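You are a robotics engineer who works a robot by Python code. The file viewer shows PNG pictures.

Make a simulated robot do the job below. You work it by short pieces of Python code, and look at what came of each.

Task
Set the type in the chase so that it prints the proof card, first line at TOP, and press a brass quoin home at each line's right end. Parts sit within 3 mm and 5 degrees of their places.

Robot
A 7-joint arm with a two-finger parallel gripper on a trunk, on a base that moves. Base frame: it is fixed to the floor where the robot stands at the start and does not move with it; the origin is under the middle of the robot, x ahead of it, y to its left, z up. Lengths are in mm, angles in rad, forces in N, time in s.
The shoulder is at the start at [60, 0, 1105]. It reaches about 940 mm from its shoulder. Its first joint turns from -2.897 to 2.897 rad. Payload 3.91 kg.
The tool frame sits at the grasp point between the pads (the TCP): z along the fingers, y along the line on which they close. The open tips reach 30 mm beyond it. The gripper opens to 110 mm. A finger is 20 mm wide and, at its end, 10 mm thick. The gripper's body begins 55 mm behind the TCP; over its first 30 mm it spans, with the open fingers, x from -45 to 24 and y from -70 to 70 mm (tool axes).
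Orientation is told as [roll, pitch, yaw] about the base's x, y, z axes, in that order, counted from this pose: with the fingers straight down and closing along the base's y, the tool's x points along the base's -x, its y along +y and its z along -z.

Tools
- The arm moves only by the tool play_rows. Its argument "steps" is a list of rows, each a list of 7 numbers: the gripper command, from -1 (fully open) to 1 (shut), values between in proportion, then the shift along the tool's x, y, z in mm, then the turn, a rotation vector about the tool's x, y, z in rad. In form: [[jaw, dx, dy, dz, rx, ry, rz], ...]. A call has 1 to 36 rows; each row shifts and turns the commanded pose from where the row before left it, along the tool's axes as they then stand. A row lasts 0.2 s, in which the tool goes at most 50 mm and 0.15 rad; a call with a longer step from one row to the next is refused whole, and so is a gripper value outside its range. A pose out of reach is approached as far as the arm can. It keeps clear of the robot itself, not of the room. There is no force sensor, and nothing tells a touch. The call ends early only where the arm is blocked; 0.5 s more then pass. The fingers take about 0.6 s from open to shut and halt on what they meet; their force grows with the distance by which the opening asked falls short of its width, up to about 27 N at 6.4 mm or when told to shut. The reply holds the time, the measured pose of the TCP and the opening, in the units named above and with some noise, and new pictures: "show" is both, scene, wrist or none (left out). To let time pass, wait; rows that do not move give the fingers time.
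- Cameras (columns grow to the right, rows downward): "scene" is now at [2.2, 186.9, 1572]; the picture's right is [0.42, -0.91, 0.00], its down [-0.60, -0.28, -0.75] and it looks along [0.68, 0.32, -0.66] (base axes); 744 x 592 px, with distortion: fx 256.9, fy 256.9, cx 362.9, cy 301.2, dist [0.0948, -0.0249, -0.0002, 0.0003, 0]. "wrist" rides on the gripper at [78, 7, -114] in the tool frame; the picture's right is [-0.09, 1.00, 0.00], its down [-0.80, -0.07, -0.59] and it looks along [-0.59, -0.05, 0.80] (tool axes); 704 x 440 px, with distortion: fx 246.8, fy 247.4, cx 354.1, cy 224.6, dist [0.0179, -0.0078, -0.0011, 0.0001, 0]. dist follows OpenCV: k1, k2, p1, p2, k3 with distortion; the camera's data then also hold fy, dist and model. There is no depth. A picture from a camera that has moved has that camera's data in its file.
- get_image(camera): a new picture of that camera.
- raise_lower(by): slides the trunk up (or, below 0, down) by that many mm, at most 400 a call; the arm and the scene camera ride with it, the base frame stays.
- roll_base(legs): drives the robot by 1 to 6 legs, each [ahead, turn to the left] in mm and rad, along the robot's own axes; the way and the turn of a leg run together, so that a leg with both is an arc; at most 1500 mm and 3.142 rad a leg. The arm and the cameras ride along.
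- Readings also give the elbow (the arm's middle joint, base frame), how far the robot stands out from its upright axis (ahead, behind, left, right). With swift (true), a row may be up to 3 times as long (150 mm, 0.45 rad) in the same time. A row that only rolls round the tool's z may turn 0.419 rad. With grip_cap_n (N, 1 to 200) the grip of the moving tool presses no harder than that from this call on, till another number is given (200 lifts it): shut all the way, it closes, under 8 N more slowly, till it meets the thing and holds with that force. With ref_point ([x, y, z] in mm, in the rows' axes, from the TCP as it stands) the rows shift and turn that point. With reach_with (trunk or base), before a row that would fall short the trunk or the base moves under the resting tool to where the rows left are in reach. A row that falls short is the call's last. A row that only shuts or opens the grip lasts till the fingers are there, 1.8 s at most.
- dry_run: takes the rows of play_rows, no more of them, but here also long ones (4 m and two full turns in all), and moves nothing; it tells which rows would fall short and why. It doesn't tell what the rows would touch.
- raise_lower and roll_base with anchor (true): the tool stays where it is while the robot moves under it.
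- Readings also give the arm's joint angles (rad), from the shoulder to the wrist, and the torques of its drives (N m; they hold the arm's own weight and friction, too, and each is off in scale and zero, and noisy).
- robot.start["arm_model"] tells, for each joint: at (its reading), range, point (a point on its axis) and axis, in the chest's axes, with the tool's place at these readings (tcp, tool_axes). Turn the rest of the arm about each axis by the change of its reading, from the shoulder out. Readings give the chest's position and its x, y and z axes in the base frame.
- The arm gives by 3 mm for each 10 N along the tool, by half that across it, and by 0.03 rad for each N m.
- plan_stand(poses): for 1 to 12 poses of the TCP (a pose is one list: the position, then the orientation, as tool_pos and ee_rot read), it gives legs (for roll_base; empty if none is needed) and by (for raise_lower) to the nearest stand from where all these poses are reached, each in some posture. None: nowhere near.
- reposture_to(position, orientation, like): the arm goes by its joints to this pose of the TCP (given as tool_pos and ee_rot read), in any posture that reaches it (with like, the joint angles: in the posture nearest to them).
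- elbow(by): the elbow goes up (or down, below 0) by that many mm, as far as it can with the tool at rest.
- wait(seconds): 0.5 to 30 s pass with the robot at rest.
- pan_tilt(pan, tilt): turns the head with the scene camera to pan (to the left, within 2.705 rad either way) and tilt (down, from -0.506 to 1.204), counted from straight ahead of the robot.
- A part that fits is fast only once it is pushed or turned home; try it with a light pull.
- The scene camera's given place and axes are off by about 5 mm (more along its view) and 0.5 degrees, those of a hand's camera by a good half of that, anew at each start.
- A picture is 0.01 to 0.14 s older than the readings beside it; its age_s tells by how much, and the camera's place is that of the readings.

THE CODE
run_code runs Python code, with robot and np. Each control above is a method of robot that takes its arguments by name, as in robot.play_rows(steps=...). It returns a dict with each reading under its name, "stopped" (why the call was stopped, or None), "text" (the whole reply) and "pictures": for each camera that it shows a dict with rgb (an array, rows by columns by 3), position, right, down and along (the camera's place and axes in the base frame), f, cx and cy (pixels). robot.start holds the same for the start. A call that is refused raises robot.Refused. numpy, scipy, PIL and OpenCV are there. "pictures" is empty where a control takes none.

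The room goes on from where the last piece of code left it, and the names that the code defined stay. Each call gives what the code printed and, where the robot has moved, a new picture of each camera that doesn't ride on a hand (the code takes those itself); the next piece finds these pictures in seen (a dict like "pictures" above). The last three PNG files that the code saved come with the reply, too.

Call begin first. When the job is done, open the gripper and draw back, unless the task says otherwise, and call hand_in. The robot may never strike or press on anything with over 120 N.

Request:
begin()

```text
The code runs in /workdir/runs/start0.
t: 0.0
tool_pos: [410.5, -41.7, 1114.8]
ee_rot: [0.004, 0.001, 0.0]
finger_gap: 110.2
joint angles: [0.15, 0.012, 0.03, 2.154, 0.003, 0.976, -0.122]
joint torques: [-1.21, -9.46, -0.16, -6.36, 0.08, 0.0, 0.03]
elbow: [102.7, -5.8, 1484.4]
trunk travel left (down, up): [-550.0, 60.0]
robot x, y, heading: [0.8, 2.2, -0.001]
stands out: [459.0, 250.0, 274.0, 258.0]
chest position: [0.2, 0.8, 1105.2]
chest axes: [[1.0, 0.0, 0.0], [0.0, 1.0, -0.0001], [0.0, 0.0001, 1.0]]
head pan, tilt: [0.438, 0.721]
at 0 s; pictures: scene
```

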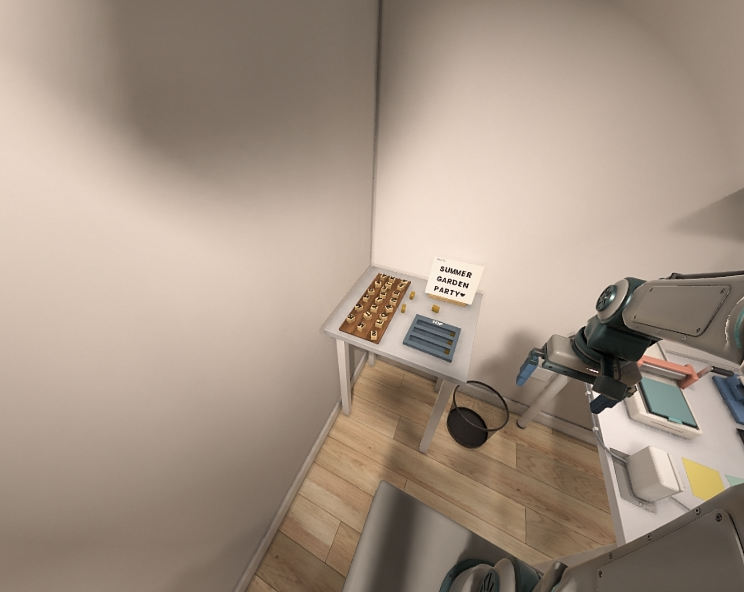

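```python
import cv2, json
from PIL import Image
s=robot.start
for k,v in s.items():
    if k!='pictures': print(k, v)
for k,p in s['pictures'].items():
    print(k,{a:b for a,b in p.items() if a!='rgb'})
im=s['pictures']['scene']['rgb']
Image.fromarray(im[230:400,310:510]).resize((1200,1020),Image.BICUBIC).save('a.png')
```

```text
stopped None
text t: 0.0
tool_pos: [410.5, -41.7, 1114.8]
ee_rot: [0.004, 0.001, 0.0]
finger_gap: 110.2
joint angles: [0.15, 0.012, 0.03, 2.154, 0.003, 0.976, -0.122]
joint torques: [-1.21, -9.46, -0.16, -6.36, 0.08, 0.0, 0.03]
elbow: [102.7, -5.8, 1484.4]
trunk travel left (down, up): [-550.0, 60.0]
robot x, y, heading: [0.8, 2.2, -0.001]
stands out: [459.0, 250.0, 274.0, 258.0]
chest position: [0.2, 0.8, 1105.2]
chest axes: [[1.0, 0.0, 0.0], [0.0, 1.0, -0.0001], [0.0, 0.0001, 1.0]]
head pan, tilt: [0.438, 0.721]
t 0.0
tool_pos [410.5, -41.7, 1114.8]
ee_rot [0.004, 0.001, 0.0]
finger_gap 110.2
joint angles [0.15, 0.012, 0.03, 2.154, 0.003, 0.976, -0.122]
joint torques [-1.21, -9.46, -0.16, -6.36, 0.08, 0.0, 0.03]
elbow [102.7, -5.8, 1484.4]
trunk travel left (down, up) [-550.0, 60.0]
robot x, y, heading [0.8, 2.2, -0.001]
stands out [459.0, 250.0, 274.0, 258.0]
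chest position [0.2, 0.8, 1105.2]
chest axes [[1.0, 0.0, 0.0], [0.0, 1.0, -0.0001], [0.0, 0.0001, 1.0]]
head pan, tilt [0.438, 0.721]
arm_model {'at': [0.1494, 0.01204, 0.02897, 2.15443, 0.00314, 0.97477, -0.12235], 'range': [[-2.86234, 2.86234], [-1.46608, 2.05949], [-2.56563, 2.56563], [0.03491, 2.56563], [-2.86234, 2.86234], [-2.00713, 2.00713], [-3.00197, 3.00197]], 'point': [[60.0, -0.1, -159.9], [60.0, -0.1, 0.1], [61.3, -0.3, 114.1], [102.0, -5.3, 379.6], [215.1, -19.0, 348.0], [410.7, -42.6, 214.5], [410.8, -42.4, 144.5]], 'axis': [[0.0, 0.0001, -1.0], [0.1488, 0.9889, 0.0001], [0.012, -0.0019, 0.9999], [0.1201, 0.9928, 0.0004], [0.8218, -0.0991, -0.5611], [0.1218, 0.9925, 0.0031], [0.0006, 0.003, -1.0]], 'slides': [False, False, False, False, False, False, False], 'tcp': [410.9, -42.0, 9.5], 'tool_axes': [[-1.0, -0.0002, -0.0006], [-0.0002, 1.0, 0.003], [0.0006, 0.003, -1.0]]}
scene {'position': array([   2.2,  186.9, 1572. ]), 'right': array([ 0.4239, -0.9057,  0.    ]), 'down': array([-0.5978, -0.2798, -0.7512]), 'along': array([ 0.6804,  0.3184, -0.6601]), 'f': 256.9, 'cx': 362.9, 'cy': 301.2, 'fy': 256.9, 'dist': array([ 0.0948, -0.0249, -0.0002,  0.0003,  0.    ]), 'model': 'radial', 'age_s': 0.034}
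wrist {'position': array([ 332.5,  -34.2, 1228.7]), 'right': array([0.0871, 0.9962, 0.0024]), 'down': array([ 0.8007, -0.0715,  0.5948]), 'along': array([ 0.5927, -0.0498, -0.8038]), 'f': 246.8, 'cx': 354.1, 'cy': 224.6, 'fy': 247.4, 'dist': array([ 0.0179, -0.0078, -0.0011,  0.0001,  0.    ]), 'model': 'radial', 'age_s': 0.046}
at 0 s; pictures: a.png
```

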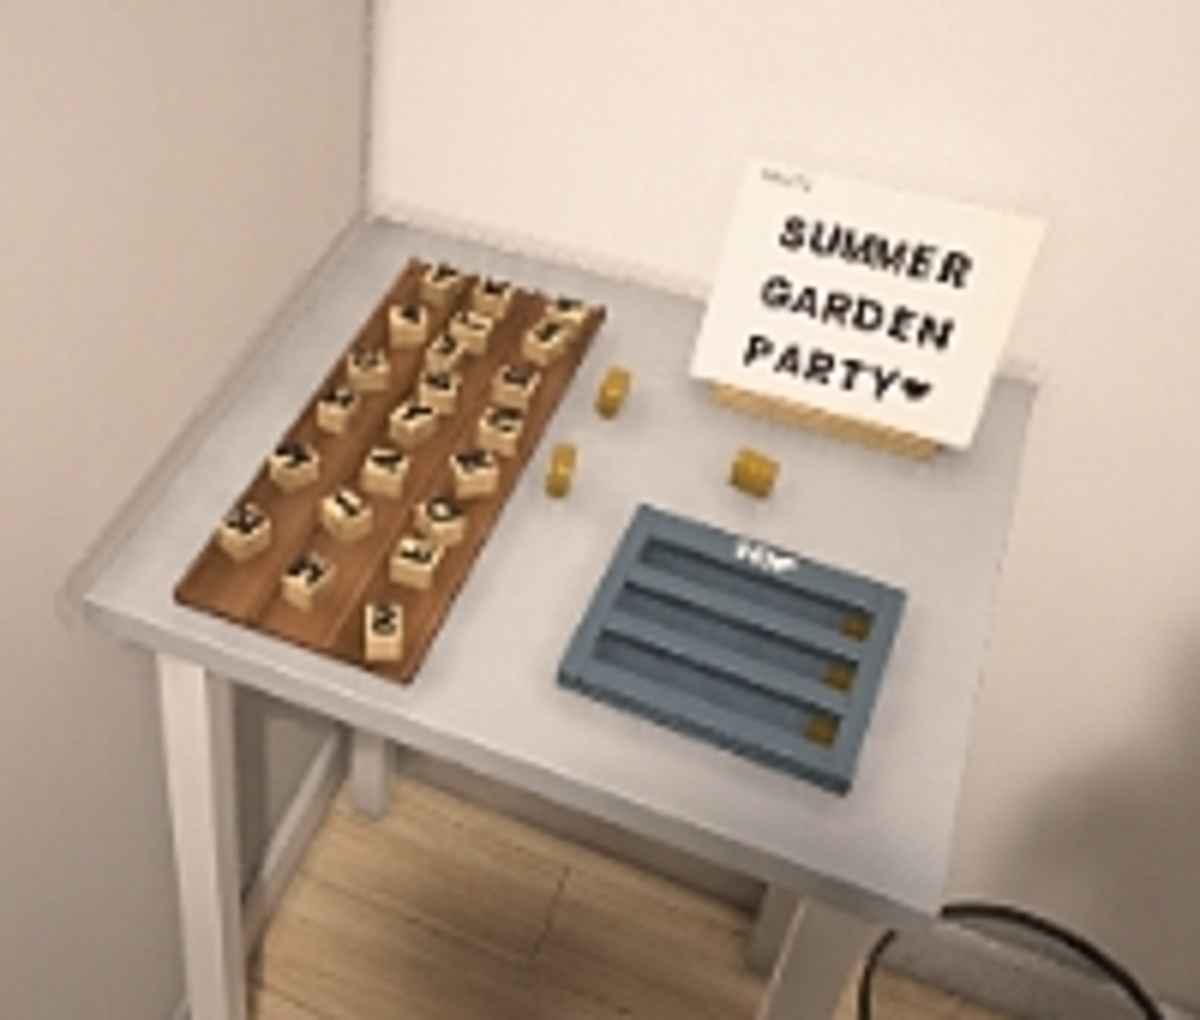

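```python
from scipy.spatial.transform import Rotation as Rot
def Kof(p): return np.array([[p['f'],0,p['cx']],[0,p['fy'],p['cy']],[0,0,1.]])
def Rof(p): return np.array([p['right'],p['down'],p['along']]).T
def ray(p,uv):
    uv=np.array(uv,float).reshape(-1,1,2)
    n=cv2.undistortPointsIter(uv,Kof(p),np.array(p['dist'],float),None,None,(cv2.TERM_CRITERIA_COUNT|cv2.TERM_CRITERIA_EPS,50,1e-9)).reshape(-1,2)
    d=np.c_[n,np.ones(len(n))]@Rof(p).T
    return d
def bp(p,uv,z):
    d=ray(p,uv); o=np.array(p['position'])
    t=(z-o[2])/d[:,2]
    return o+d*t[:,None]
def proj(p,P):
    P=np.array(P,float).reshape(-1,3)
    c=(P-np.array(p['position']))@Rof(p)
    x=c[:,0]/c[:,2];y=c[:,1]/c[:,2]
    k1,k2,p1,p2,k3=p['dist']; r2=x*x+y*y
    f=1+k1*r2+k2*r2**2+k3*r2**3
    xd=x*f+2*p1*x*y+p2*(r2+2*x*x); yd=y*f+p1*(r2+2*y*y)+2*p2*x*y
    return np.c_[p['f']*xd+p['cx'],p['fy']*yd+p['cy']]
np.set_printoptions(precision=2,suppress=True,linewidth=150)
p=s['pictures']['scene']
print(bp(p,[(423,452),(346,413),(371,364),(467,430),(521,427),(240,585),(330,420),(590,448)],0))
for z in (650,700,750,800): print(z,bp(p,[(467,382),(323,330),(372,266),(483,293),(598,440),(625,560)],z))
Image.fromarray(s['pictures']['wrist']['rgb']).save('w.png')
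```

```text
[[ 633.    120.4     0.  ]
 [ 638.    598.89    0.  ]
 [1025.06  600.99    0.  ]
 [ 855.9   -77.76    0.  ]
 [1011.66 -349.77    0.  ]
 [-129.79  663.9     0.  ]
 [ 561.27  666.42    0.  ]
 [1055.03 -671.9     0.  ]]
650 [[ 689.59   55.94  650.  ]
 [ 681.23  716.46  650.  ]
 [1287.71  723.93  650.  ]
 [1296.27   59.12  650.  ]
 [ 659.23 -343.08  650.  ]
 [ 358.96 -349.3   650.  ]]
700 [[ 652.31   63.05  700.  ]
 [ 644.41  687.74  700.  ]
 [1218.    694.8   700.  ]
 [1226.1    66.05  700.  ]
 [ 623.59 -314.34  700.  ]
 [ 339.62 -320.23  700.  ]]
750 [[ 615.03   70.15  750.  ]
 [ 607.58  659.03  750.  ]
 [1148.29  665.68  750.  ]
 [1155.92   72.98  750.  ]
 [ 587.96 -285.6   750.  ]
 [ 320.27 -291.15  750.  ]]
800 [[ 577.76   77.25  800.  ]
 [ 570.76  630.31  800.  ]
 [1078.57  636.56  800.  ]
 [1085.74   79.91  800.  ]
 [ 552.33 -256.86  800.  ]
 [ 300.92 -262.07  800.  ]]
at 0 s; pictures: w.png
```

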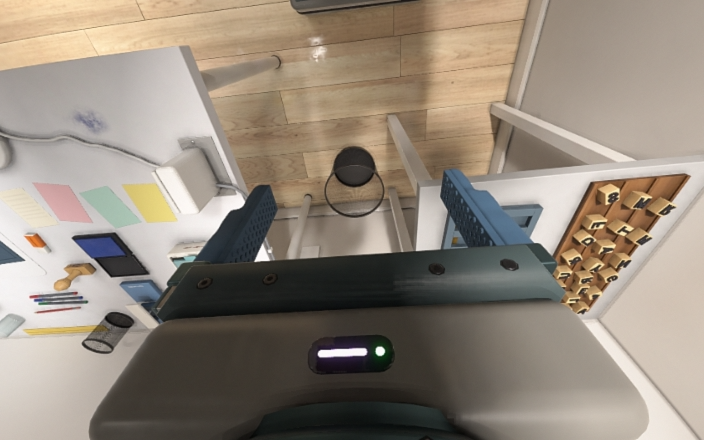

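```python
ims=[]
looks={}
for pan,tilt in [(0.0,1.2),(1.57,1.1),(2.7,0.9),(-1.57,0.9)]:
    r=robot.pan_tilt(pan=pan,tilt=tilt)
    looks[(pan,tilt)]=r['pictures']['scene']
    ims.append(r['pictures']['scene']['rgb'])
Image.fromarray(np.vstack([np.hstack(ims[:2]),np.hstack(ims[2:])])).save('a.png')
print(robot.plan_stand(poses=[[1080,580,780,0,0,0],[1080,450,780,0,0,0],[660,580,780,0,0,0],[700,130,780,0,0,0]])['text'])
r=robot.pan_tilt(pan=0.44,tilt=0.9)
```

```text
legs: None
by: None
at 11 s; pictures: scene, a.png
```

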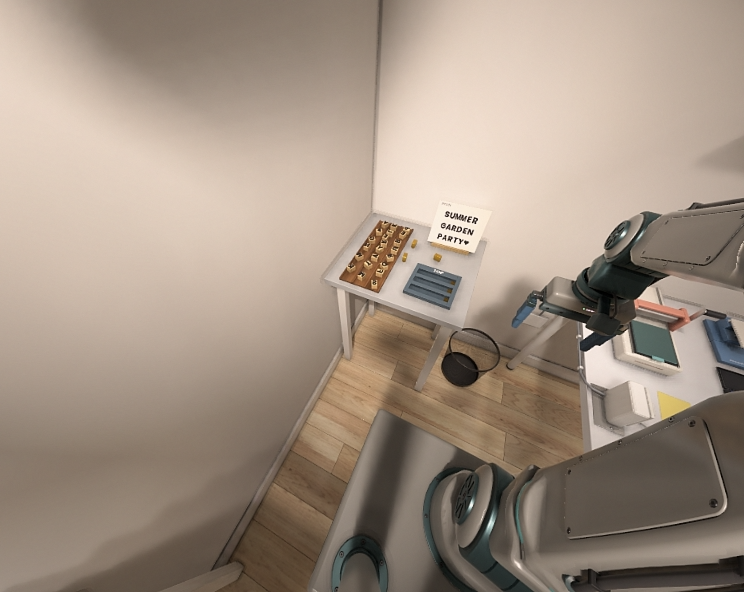

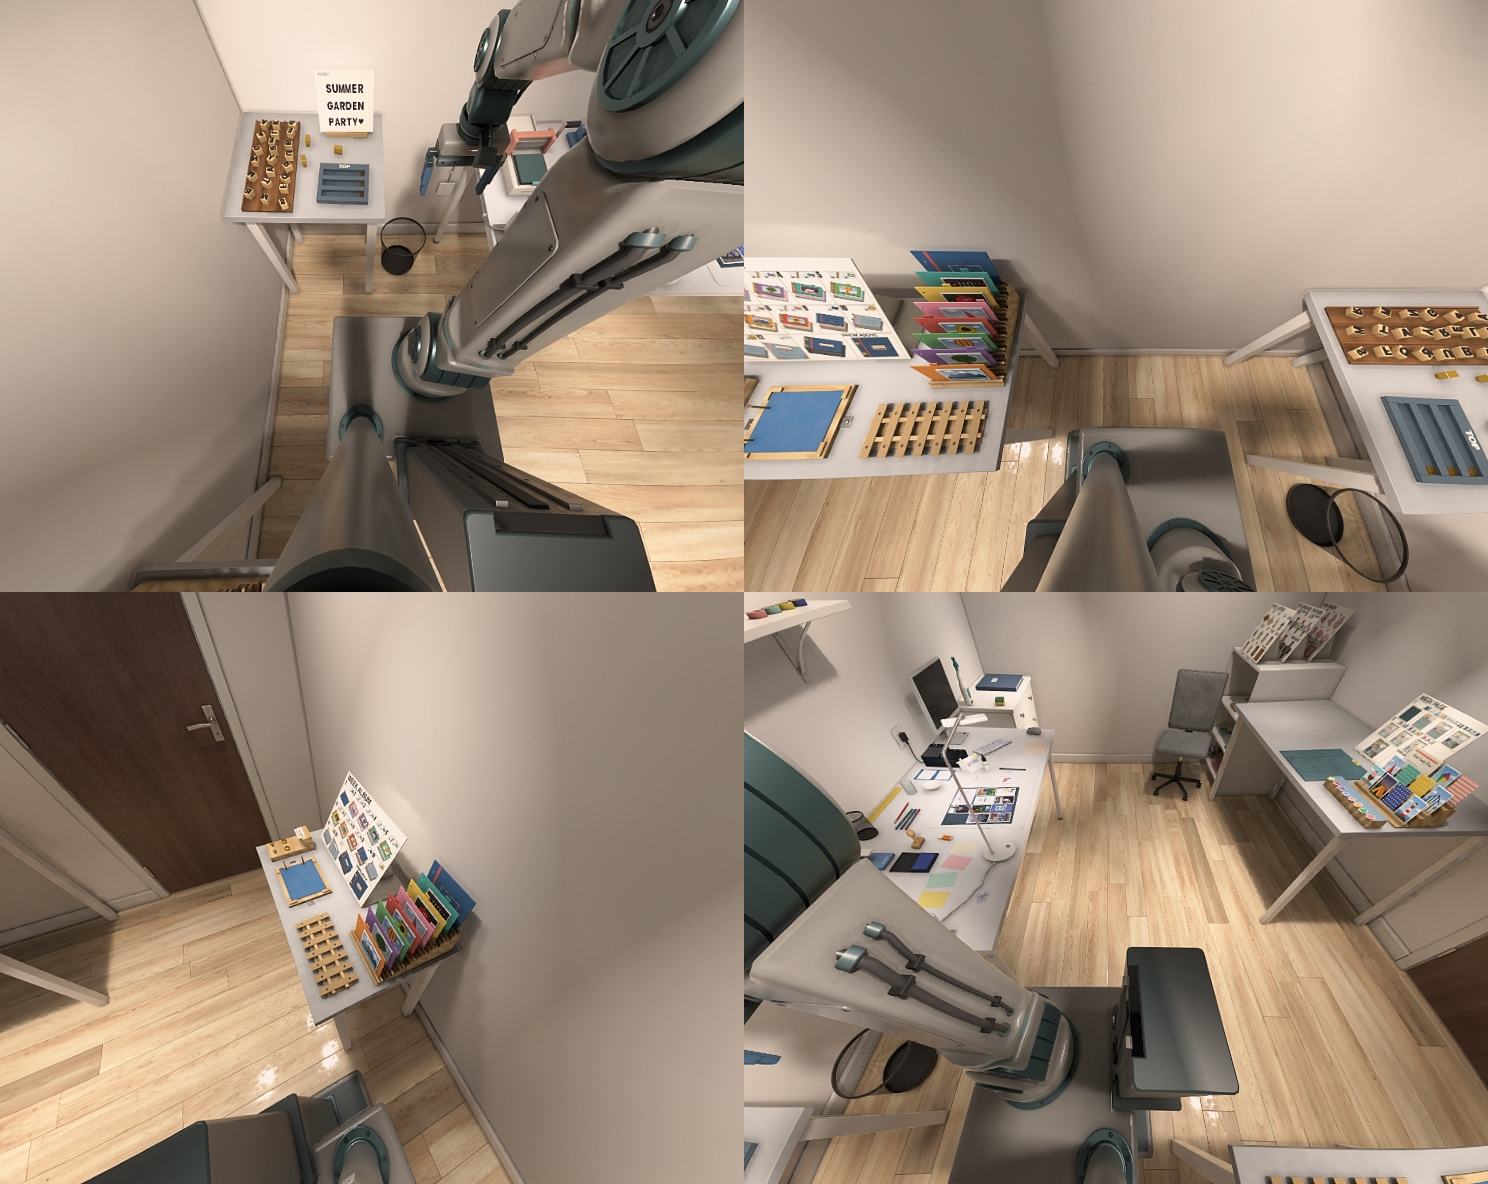

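```python
L=list(looks.values())
for p in L: print(p['position'])
p=L[0]
for z in (720,750,780): print(z,bp(p,[(222,217),(384,219),(382,116),(243,110),(241,211),(293,212),(300,121),(256,119),(316,204),(369,204),(369,165),(319,164)],z)[:,:2].tolist())
print(bp(p,[(293,293),(370,292),(285,300),(262,480),(275,482),(400,237)],0))
p=L[1]
print(bp(p,[(1000-744,470),(1025-744,290),(1305-744,290)],750))
print(bp(p,[(1100-744,355),(1200-744,355),(1230-744,362),(1250-744,458)],0))
for z in (300,800,850,900): print(z,bp(L[0],[(333,317),(327,458)],z),bp(L[1],[(1226-744,431),(1070-744,431)],z))
for poses in ([[1050,560,790,0,0,0]],[[1000,560,790,0,0,0]],[[950,560,790,0,0,0]],[[660,560,790,0,0,0]],[[700,130,790,0,0,0]],[[1000,560,790,0,0,0],[660,560,790,0,0,0],[700,130,790,0,0,0]]):
    print(poses,robot.plan_stand(poses=poses)['text'])
```

```text
[ -19.2  150.  1536.8]
[ -76.4  214.7 1542.9]
[-146.6  183.3 1557.1]
[ -76.3   72.4 1557.1]
720 [[639.2259566678251, 680.5508503932485], [638.0477089806116, 68.13200330434618], [1189.9626831402118, 63.38941537159553], [1213.9570631969673, 684.1370080261397], [668.8347786391624, 615.6833433066195], [668.7531012579553, 419.7824306509758], [1155.9526698854843, 428.1005978049982], [1161.1069334502226, 620.8194173396598], [708.1699658638091, 333.60690820495984], [709.2517024706468, 125.33020692792608], [907.939131947818, 123.80240223817565], [911.956800453359, 332.21171399463697]]
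750 [[615.0428289743447, 661.0644087774339], [613.9078567898447, 71.13890817808469], [1145.5517128975496, 66.57050932219806], [1168.664810630967, 664.5188515119573], [643.5641574844431, 598.5794007267975], [643.4854800070509, 409.8736734037558], [1112.790843126713, 417.88632511382536], [1117.755797304891, 603.5268334510826], [681.4546145220924, 326.8632656411146], [682.4966203524791, 126.23629629149393], [873.8865193640345, 124.7646058778117], [877.7566241389605, 325.51931509669487]]
780 [[590.8597012808644, 641.5779671616192], [589.7680045990778, 74.1458130518232], [1101.1407426548876, 69.75160327280057], [1123.3725580649668, 644.900694997775], [618.2935363297236, 581.4754581469755], [618.2178587561466, 399.9649161565359], [1069.6290163679414, 407.67205242265254], [1074.4046611595597, 586.2342495625055], [654.7392631803756, 320.11962307726935], [655.7415382343114, 127.14238565506179], [839.8339067802506, 125.72680951744776], [843.5564478245619, 318.82691619875277]]
[[ 635.48  600.53    0.  ]
 [ 642.57  103.09    0.  ]
 [ 586.93  646.19    0.  ]
 [-356.3   642.03    0.  ]
 [-365.69  578.17    0.  ]
 [1063.66 -112.51    0.  ]]
[[-345.05  142.03  750.  ]
 [-363.35  661.7   750.  ]
 [ 594.27  659.41  750.  ]]
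[[-118.    632.39    0.  ]
 [ 482.78  635.67    0.  ]
 [ 648.3   596.43    0.  ]
 [ 632.38  126.27    0.  ]]
300 [[ 376.44  300.16  300.  ]
 [-223.26  296.31  300.  ]] [[ 423.11  234.82  300.  ]
 [-232.95  228.73  300.  ]]
800 [[ 216.49  239.45  800.  ]
 [-140.77  237.16  800.  ]] [[ 222.16  226.73  800.  ]
 [-169.97  223.09  800.  ]]
850 [[ 200.5   233.38  850.  ]
 [-132.52  231.25  850.  ]] [[ 202.07  225.92  850.  ]
 [-163.68  222.52  850.  ]]
900 [[ 184.5   227.31  900.  ]
 [-124.27  225.33  900.  ]] [[ 181.97  225.11  900.  ]
 [-157.38  221.96  900.  ]]
[[1050, 560, 790, 0, 0, 0]] legs: [[0.0, 0.675], [480.2, 0.0], [0.0, -0.937]]
by: 0.0
[[1000, 560, 790, 0, 0, 0]] legs: [[0.0, 0.675], [480.2, 0.0], [0.0, -0.937]]
by: 0.0
[[950, 560, 790, 0, 0, 0]] legs: [[0.0, 0.675], [480.2, 0.0], [0.0, -0.937]]
by: 0.0
[[660, 560, 790, 0, 0, 0]] legs: [[0.0, 0.588], [270.4, 0.0], [0.0, -0.588]]
by: 0.0
[[700, 130, 790, 0, 0, 0]] legs: [[75.0, 0.0]]
by: 0.0
[[1000, 560, 790, 0, 0, 0], [660, 560, 790, 0, 0, 0], [700, 130, 790, 0, 0, 0]] legs: [[0.0, 0.675], [480.2, 0.0], [0.0, -0.937]]
by: 0.0
at 11 s; pictures: scene
```

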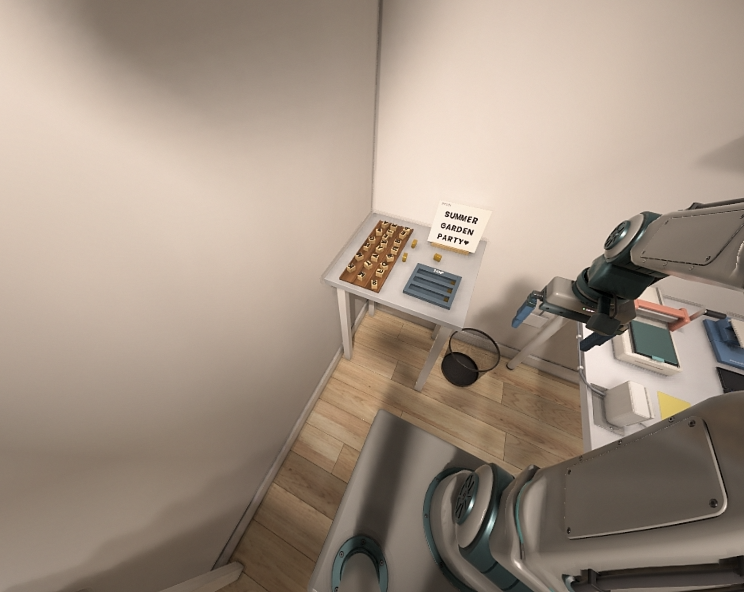

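```python
R0=np.diag([-1.,1,-1])
def Rtool(rpy): return Rot.from_euler('xyz',rpy).as_matrix()@R0
ST={}
def upd(r):
    for k in ('tool_pos','ee_rot','finger_gap','joint angles','elbow','t','robot x, y, heading','chest position','joint torques'):
        if k in r: ST[k]=r[k]
    return r
def show(r):
    print({k:r.get(k) for k in ('t','stopped','tool_pos','ee_rot','finger_gap','joint angles','elbow')})
r=upd(robot.play_rows(steps=[[-1,15,-40,0,0,0,0]]*4)); print(r['text'])
r=upd(robot.roll_base(legs=[[30,0],[0,1.2],[218,0],[144,-1.2]])); print(r['text'])
```

```text
t: 12.6
tool_pos: [350.0, -201.9, 1115.1]
ee_rot: [0.005, -0.001, 0.0]
finger_gap: 110.2
joint angles: [0.391, 0.012, -0.223, 2.152, 0.01, 0.979, -0.62]
joint torques: [-1.44, -9.66, -0.17, -6.08, -0.01, -0.09, 0.06]
elbow: [95.4, -24.6, 1482.5]
joints allow a turn about the tool's z of: [3.491, -2.269]
trunk travel left (down, up): [-550.0, 60.0]
robot x, y, heading: [0.8, 2.2, -0.001]
stands out: [407.0, 250.0, 273.0, 272.0]
chest position: [0.2, 1.1, 1105.2]
chest axes: [[1.0, -0.0001, 0.0], [0.0001, 1.0, -0.0004], [0.0, 0.0004, 1.0]]
head pan, tilt: [0.438, 0.902]
t: 20.7
tool_pos: [569.6, 79.6, 1114.7]
ee_rot: [0.003, 0.001, 0.003]
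finger_gap: 110.2
joint angles: [0.389, 0.014, -0.223, 2.154, 0.007, 0.976, -0.616]
joint torques: [-1.45, -9.54, -0.11, -6.27, -0.04, -0.02, 0.08]
elbow: [315.0, 251.8, 1484.1]
trunk travel left (down, up): [-550.0, 60.0]
robot x, y, heading: [217.4, 280.5, 0.001]
stands out: [408.0, 258.0, 272.0, 272.0]
chest position: [219.5, 279.9, 1104.2]
chest axes: [[1.0, 0.0025, -0.0003], [-0.0025, 1.0, -0.0001], [0.0003, 0.0001, 1.0]]
head pan, tilt: [0.438, 0.902]
at 21 s; pictures: scene
```

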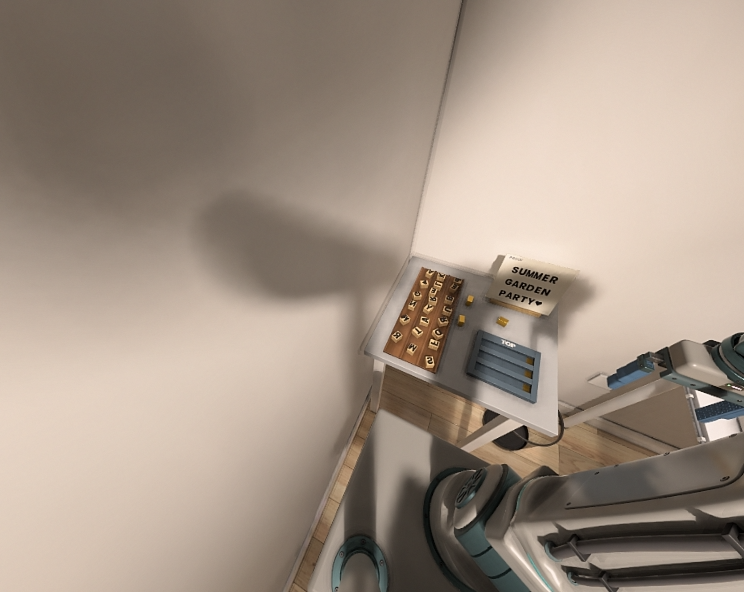

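```python
r=robot.pan_tilt(pan=0.0,tilt=1.0)
pB=r['pictures']['scene']
def crop(p,box,k,name=None,grid=None):
    im=p['rgb'] if isinstance(p,dict) else p
    x0,y0,x1,y1=box
    M=np.array([[k,0,-(x0)*k],[0,k,-(y0)*k]],float)
    o=cv2.warpAffine(im,M,(int((x1-x0)*k),int((y1-y0)*k)),flags=cv2.INTER_CUBIC)
    if grid:
        for x in range(int(np.ceil(x0/grid)*grid),int(x1),grid):
            cv2.line(o,(int((x-x0)*k),0),(int((x-x0)*k),8),(255,0,0),1); cv2.putText(o,str(x),(int((x-x0)*k)+2,20),0,0.4,(255,0,0),1)
        for y in range(int(np.ceil(y0/grid)*grid),int(y1),grid):
            cv2.line(o,(0,int((y-y0)*k)),(8,int((y-y0)*k)),(255,0,0),1); cv2.putText(o,str(y),(10,int((y-y0)*k)+4),0,0.4,(255,0,0),1)
    if name: Image.fromarray(o).save(name)
    return o
crop(pB,(270,150,530,370),5,'a.png',20)
crop(L[0],(200,50,410,240),5,'b.png',20);
```

```text
at 22 s; pictures: scene, a.png, b.png
```

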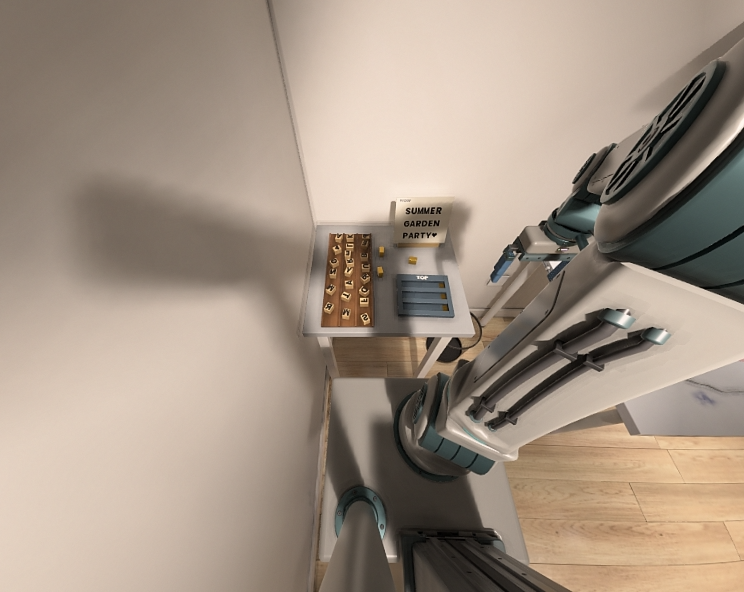

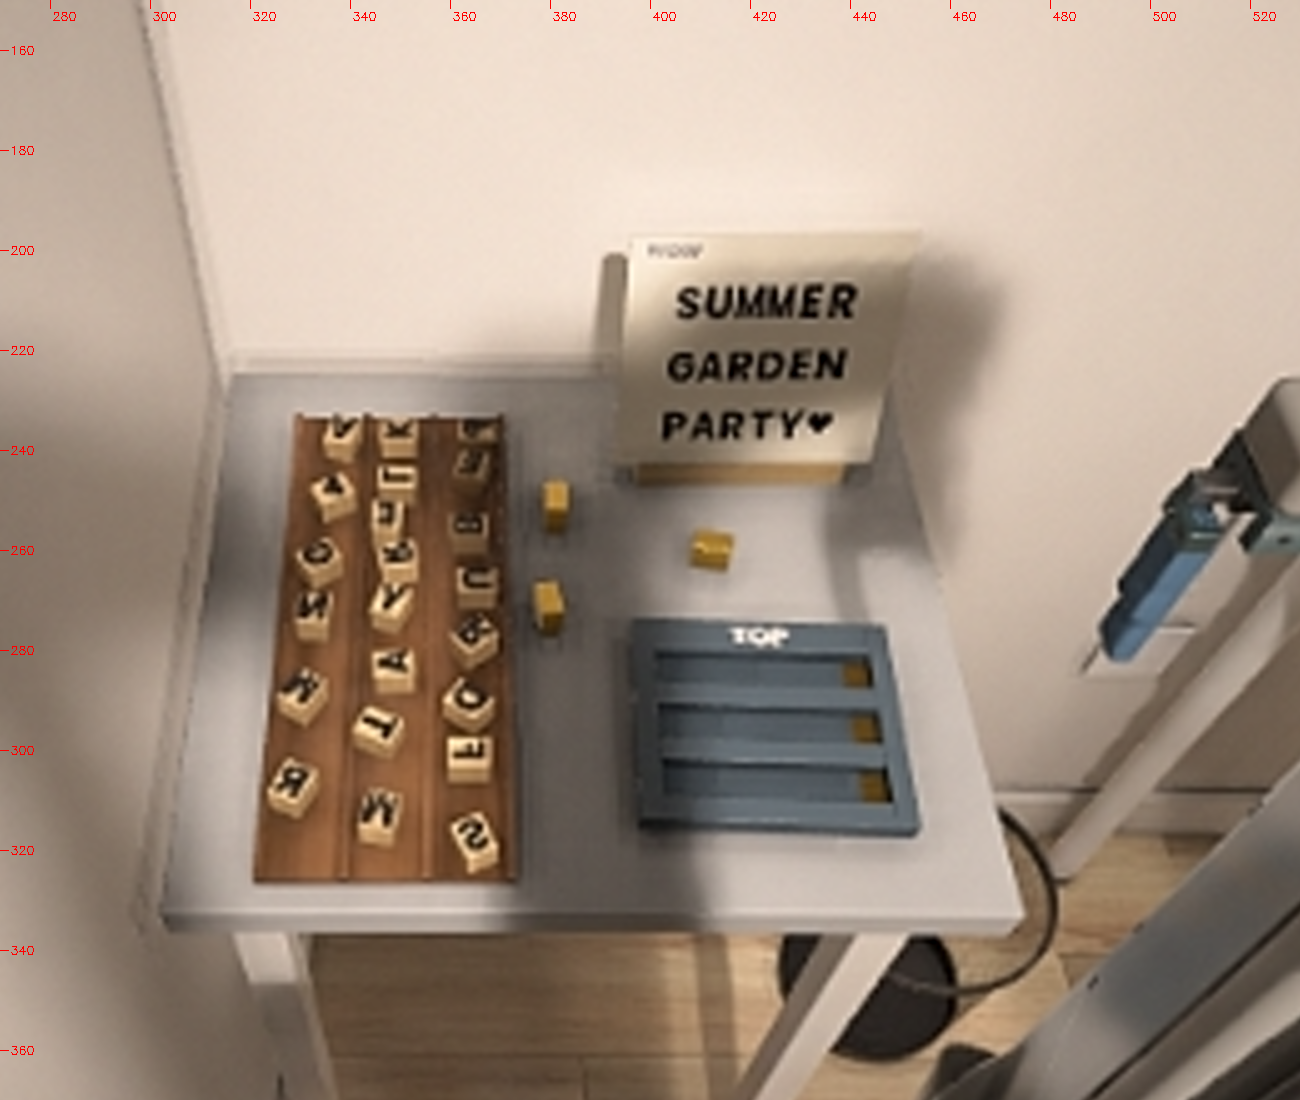

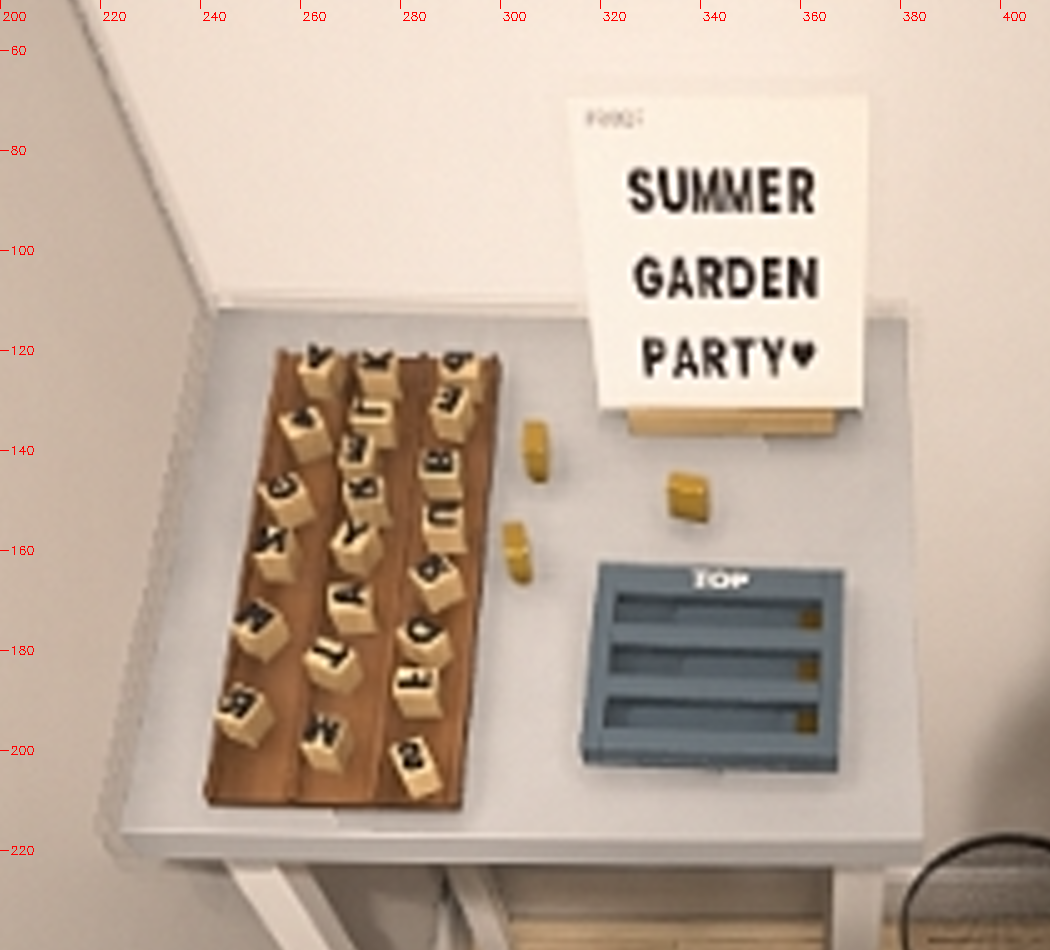

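```python
def tri(obs):
    A=np.zeros((3,3));b=np.zeros(3);ds=[]
    for p,uv in obs:
        d=ray(p,[uv])[0];d/=np.linalg.norm(d);M=np.eye(3)-np.outer(d,d)
        A+=M;b+=M@np.array(p['position']);ds.append(M)
    X=np.linalg.solve(A,b)
    return X,[round(float(np.linalg.norm(M@(X-np.array(p['position'])))),1) for M,(p,uv) in zip(ds,obs)]
def c2(box,k,xy): return (box[0]+xy[0]/k,box[1]+xy[1]/k)
pairs={'tFL':((163,914),(122,831)),'tFR':((1022,917),(922,835)),'tBL':((232,375),(220,310)),'trayFL':((254,881),(209,805)),'trayFR':((517,882),(461,808)),'trayBL':((296,416),(279,352)),'trayBR':((503,417),(498,357)),'chBL':((633,620),(599,563)),'chBR':((886,625),(845,571)),'cardTL':((631,235),(567,97)),'cardTR':((920,231),(867,95)),'cardBL':((614,463),(601,409)),'cardBR':((871,461),(862,409))}
for k,(a,b) in pairs.items(): print(k,*tri([(pB,c2((270,150),5,a)),(L[0],c2((200,50),5,b))]))
```

```text
tFL [576.71 622.28 799.95] [1.8, 1.8]
tFR [578.29  76.4  800.8 ] [2.9, 2.9]
tBL [1085.11  629.16  796.25] [1.8, 1.8]
trayFL [598.46 566.58 802.39] [1.1, 1.1]
trayFR [597.51 395.54 804.53] [1.7, 1.7]
trayBL [1020.89  568.95  810.3 ] [1.5, 1.5]
trayBR [1021.8   399.48  809.82] [1.8, 1.8]
chBL [802.67 308.21 819.59] [1.9, 1.9]
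chBR [799.18 127.75 817.3 ] [1.6, 1.6]
cardTL [1022.36  313.91  974.77] [1.3, 1.3]
cardTR [1015.66  115.41  979.98] [1.7, 1.7]
cardBL [959.81 313.77 817.74] [0.3, 0.3]
cardBR [961.6  112.92 816.89] [0.7, 0.7]
at 22 s; pictures: none, as the robot has not moved
```

```python
r=upd(robot.roll_base(legs=[[72,0]])); print(r['text'])
def cur(): return np.array(ST['tool_pos'],float),Rtool(ST['ee_rot'])
def mkrows(p0,Ra,p1,Rb,jaw,step=45,rstep=0.14,nmin=1):
    rv=Rot.from_matrix(Ra.T@Rb).as_rotvec()
    n=max(nmin,int(np.ceil(np.linalg.norm(p1-p0)/step)),int(np.ceil(np.linalg.norm(rv)/rstep)))
    rows=[];R=Ra.copy();dR=Rot.from_rotvec(rv/n).as_matrix()
    for i in range(n):
        rows.append([float(jaw)]+list(map(float,R.T@((p1-p0)/n)))+list(map(float,rv/n)));R=R@dR
    return rows
def go(wps,jaw,show=None,step=45,rstep=0.14,dry=False,**kw):
    p,R=cur();rows=[]
    for w in wps:
        p1=np.array(w[:3],float);R1=Rtool(w[3:6])
        rows+=mkrows(p,R,p1,R1,jaw,step,rstep);p,R=p1,R1
    if dry: return robot.dry_run(steps=rows)
    while rows:
        ch,rows=rows[:36],rows[36:]
        a=dict(kw)
        if show and not rows: a['show']=show
        r=upd(robot.play_rows(steps=ch,**a))
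        if r['stopped']: print('STOPPED',r['stopped']);break
    return r
print(go([[700,220,1000,0,0,0]],-1,dry=True)['text'])
```

```text
t: 23.6
tool_pos: [640.7, 78.3, 1113.6]
ee_rot: [0.003, 0.001, 0.003]
finger_gap: 110.2
joint angles: [0.389, 0.014, -0.223, 2.154, 0.007, 0.976, -0.616]
joint torques: [-1.16, -9.5, -0.24, -6.32, 0.06, -0.03, 0.03]
elbow: [387.2, 254.4, 1485.8]
trunk travel left (down, up): [-550.0, 60.0]
robot x, y, heading: [288.8, 281.8, 0.0]
stands out: [408.0, 253.0, 258.0, 272.0]
chest position: [290.5, 278.6, 1103.8]
chest axes: [[1.0, 0.0029, -0.0001], [-0.0029, 1.0, 0.0], [0.0001, 0.0, 1.0]]
head pan, tilt: [0.0, 1.0]
every row is in reach
at 24 s; pictures: scene
```

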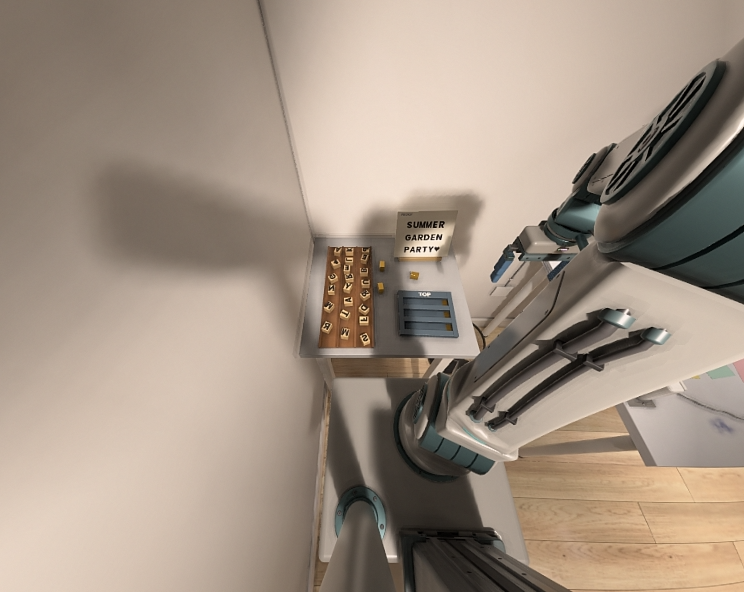

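```python
r=go([[730,220,1050,0,0,0],[730,220,940,0,0,0]],-1,show='wrist'); print(r['text'])
V={}
def snap(name):
    r=robot.get_image(camera='wrist'); p=r['pictures']['wrist']
    if 'tool_pos' in r: upd(r)
    p['tcp']=np.array(ST['tool_pos']);p['rpy']=np.array(ST['ee_rot']);V[name]=p;return p
p=snap('c0')
print({a:b for a,b in p.items() if a!='rgb'})
crop(p,(0,0,704,440),2,'a.png');
print(robot.get_image(camera='wrist').keys())
```

```text
t: 25.6
tool_pos: [729.3, 219.7, 940.6]
ee_rot: [0.003, 0.001, 0.003]
finger_gap: 110.2
joint angles: [0.145, 0.415, -0.019, 2.243, 0.024, 0.483, -0.183]
joint torques: [-1.4, -14.79, -0.23, -4.21, 0.08, 0.02, 0.07]
elbow: [536.7, 249.6, 1438.1]
joints allow a turn about the tool's z of: [4.189, -3.84]
trunk travel left (down, up): [-550.0, 60.0]
robot x, y, heading: [288.8, 281.8, 0.0]
stands out: [492.0, 253.0, 258.0, 258.0]
chest position: [290.6, 278.5, 1103.8]
chest axes: [[1.0, 0.0027, -0.0002], [-0.0027, 1.0, 0.0], [0.0002, 0.0, 1.0]]
head pan, tilt: [0.0, 1.0]
{'position': array([ 652. ,  225.4, 1054.3]), 'right': array([0.09, 1.  , 0.01]), 'down': array([ 0.8 , -0.07,  0.59]), 'along': array([ 0.59, -0.05, -0.8 ]), 'f': 246.8, 'cx': 354.1, 'cy': 224.6, 'fy': 247.4, 'dist': array([ 0.02, -0.01, -0.  ,  0.  ,  0.  ]), 'model': 'radial', 'age_s': 0.031, 'tcp': array([729.3, 219.7, 940.6]), 'rpy': array([0., 0., 0.])}
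dict_keys(['stopped', 'text', 'taken', 'pictures'])
at 26 s; pictures: scene, a.png
```

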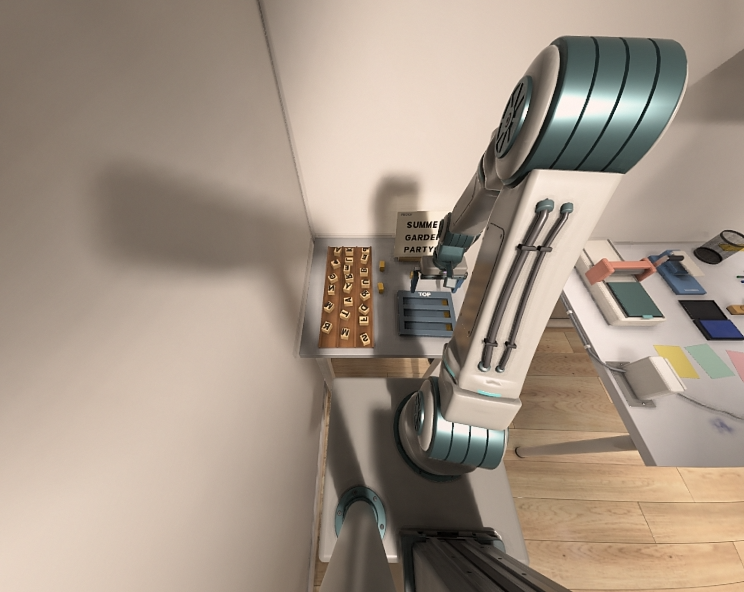

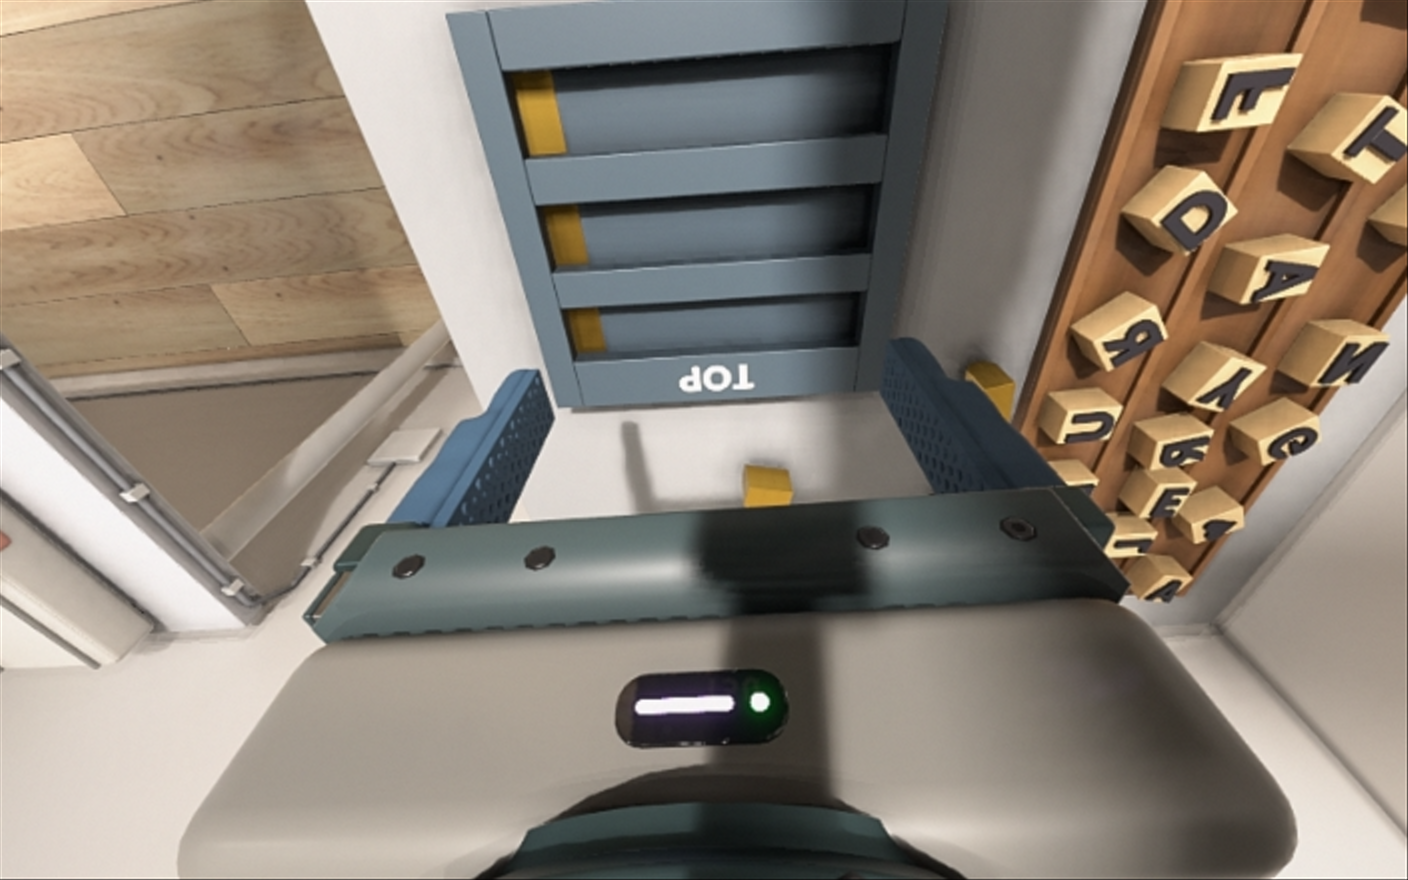

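```python
for i,x in enumerate((690,770,850,930,1000)):
    wp=[[x,460,925,0,0,0]]
    d=go(wp,-1,dry=True)['text']
    if 'every row' not in d: print(d);break
    r=go(wp,-1); show(r); snap('t%d'%i)
def ortho(p,z,xr,yr,k=3):
    # picture up = +x, left = +y
    xs=np.arange(xr[1],xr[0],-1/k);ys=np.arange(yr[1],yr[0],-1/k)
    X,Y=np.meshgrid(xs,ys,indexing='ij')
    uv=proj(p,np.c_[X.ravel(),Y.ravel(),np.full(X.size,z)]).astype(np.float32)
    return cv2.remap(p['rgb'],uv[:,0].reshape(X.shape),uv[:,1].reshape(X.shape),cv2.INTER_CUBIC)
Image.fromarray(np.vstack([crop(V['t%d'%i],(130,0,600,270),2.5) for i in (0,1)])).save('a.png')
Image.fromarray(np.vstack([crop(V['t%d'%i],(130,0,600,270),2.5) for i in (2,3)])).save('b.png')
crop(V['t4'],(0,0,704,440),2,'c.png');
```

```text
{'t': 27.3, 'stopped': None, 'tool_pos': [692.5, 459.7, 924.9], 'ee_rot': [-0.003, -0.003, -0.003], 'finger_gap': 110.2, 'joint angles': [-0.515, 0.457, -0.03, 2.241, 0.019, 0.445, 0.478], 'elbow': [524.9, 376.5, 1432.1]}
{'t': 28.3, 'stopped': None, 'tool_pos': [769.3, 460.2, 924.3], 'ee_rot': [-0.003, -0.001, -0.003], 'finger_gap': 110.2, 'joint angles': [-0.428, 0.571, -0.024, 2.005, 0.019, 0.569, 0.396], 'elbow': [564.7, 377.8, 1401.8]}
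{'t': 29.1, 'stopped': None, 'tool_pos': [850.3, 461.9, 925.4], 'ee_rot': [0.003, 0.003, 0.006], 'finger_gap': 110.2, 'joint angles': [-0.354, 0.702, -0.014, 1.724, 0.021, 0.717, 0.323], 'elbow': [606.5, 374.4, 1373.0]}
{'t': 30.1, 'stopped': None, 'tool_pos': [930.2, 457.4, 925.6], 'ee_rot': [0.001, 0.001, -0.005], 'finger_gap': 110.2, 'joint angles': [-0.307, 0.859, -0.017, 1.405, 0.021, 0.878, 0.288], 'elbow': [649.0, 374.7, 1324.2]}
{'t': 30.9, 'stopped': None, 'tool_pos': [1001.1, 459.6, 924.6], 'ee_rot': [0.001, 0.001, -0.005], 'finger_gap': 110.2, 'joint angles': [-0.278, 1.047, -0.017, 1.019, 0.019, 1.075, 0.264], 'elbow': [684.0, 374.9, 1261.2]}
at 31 s; pictures: scene, a.png, b.png, c.png
```

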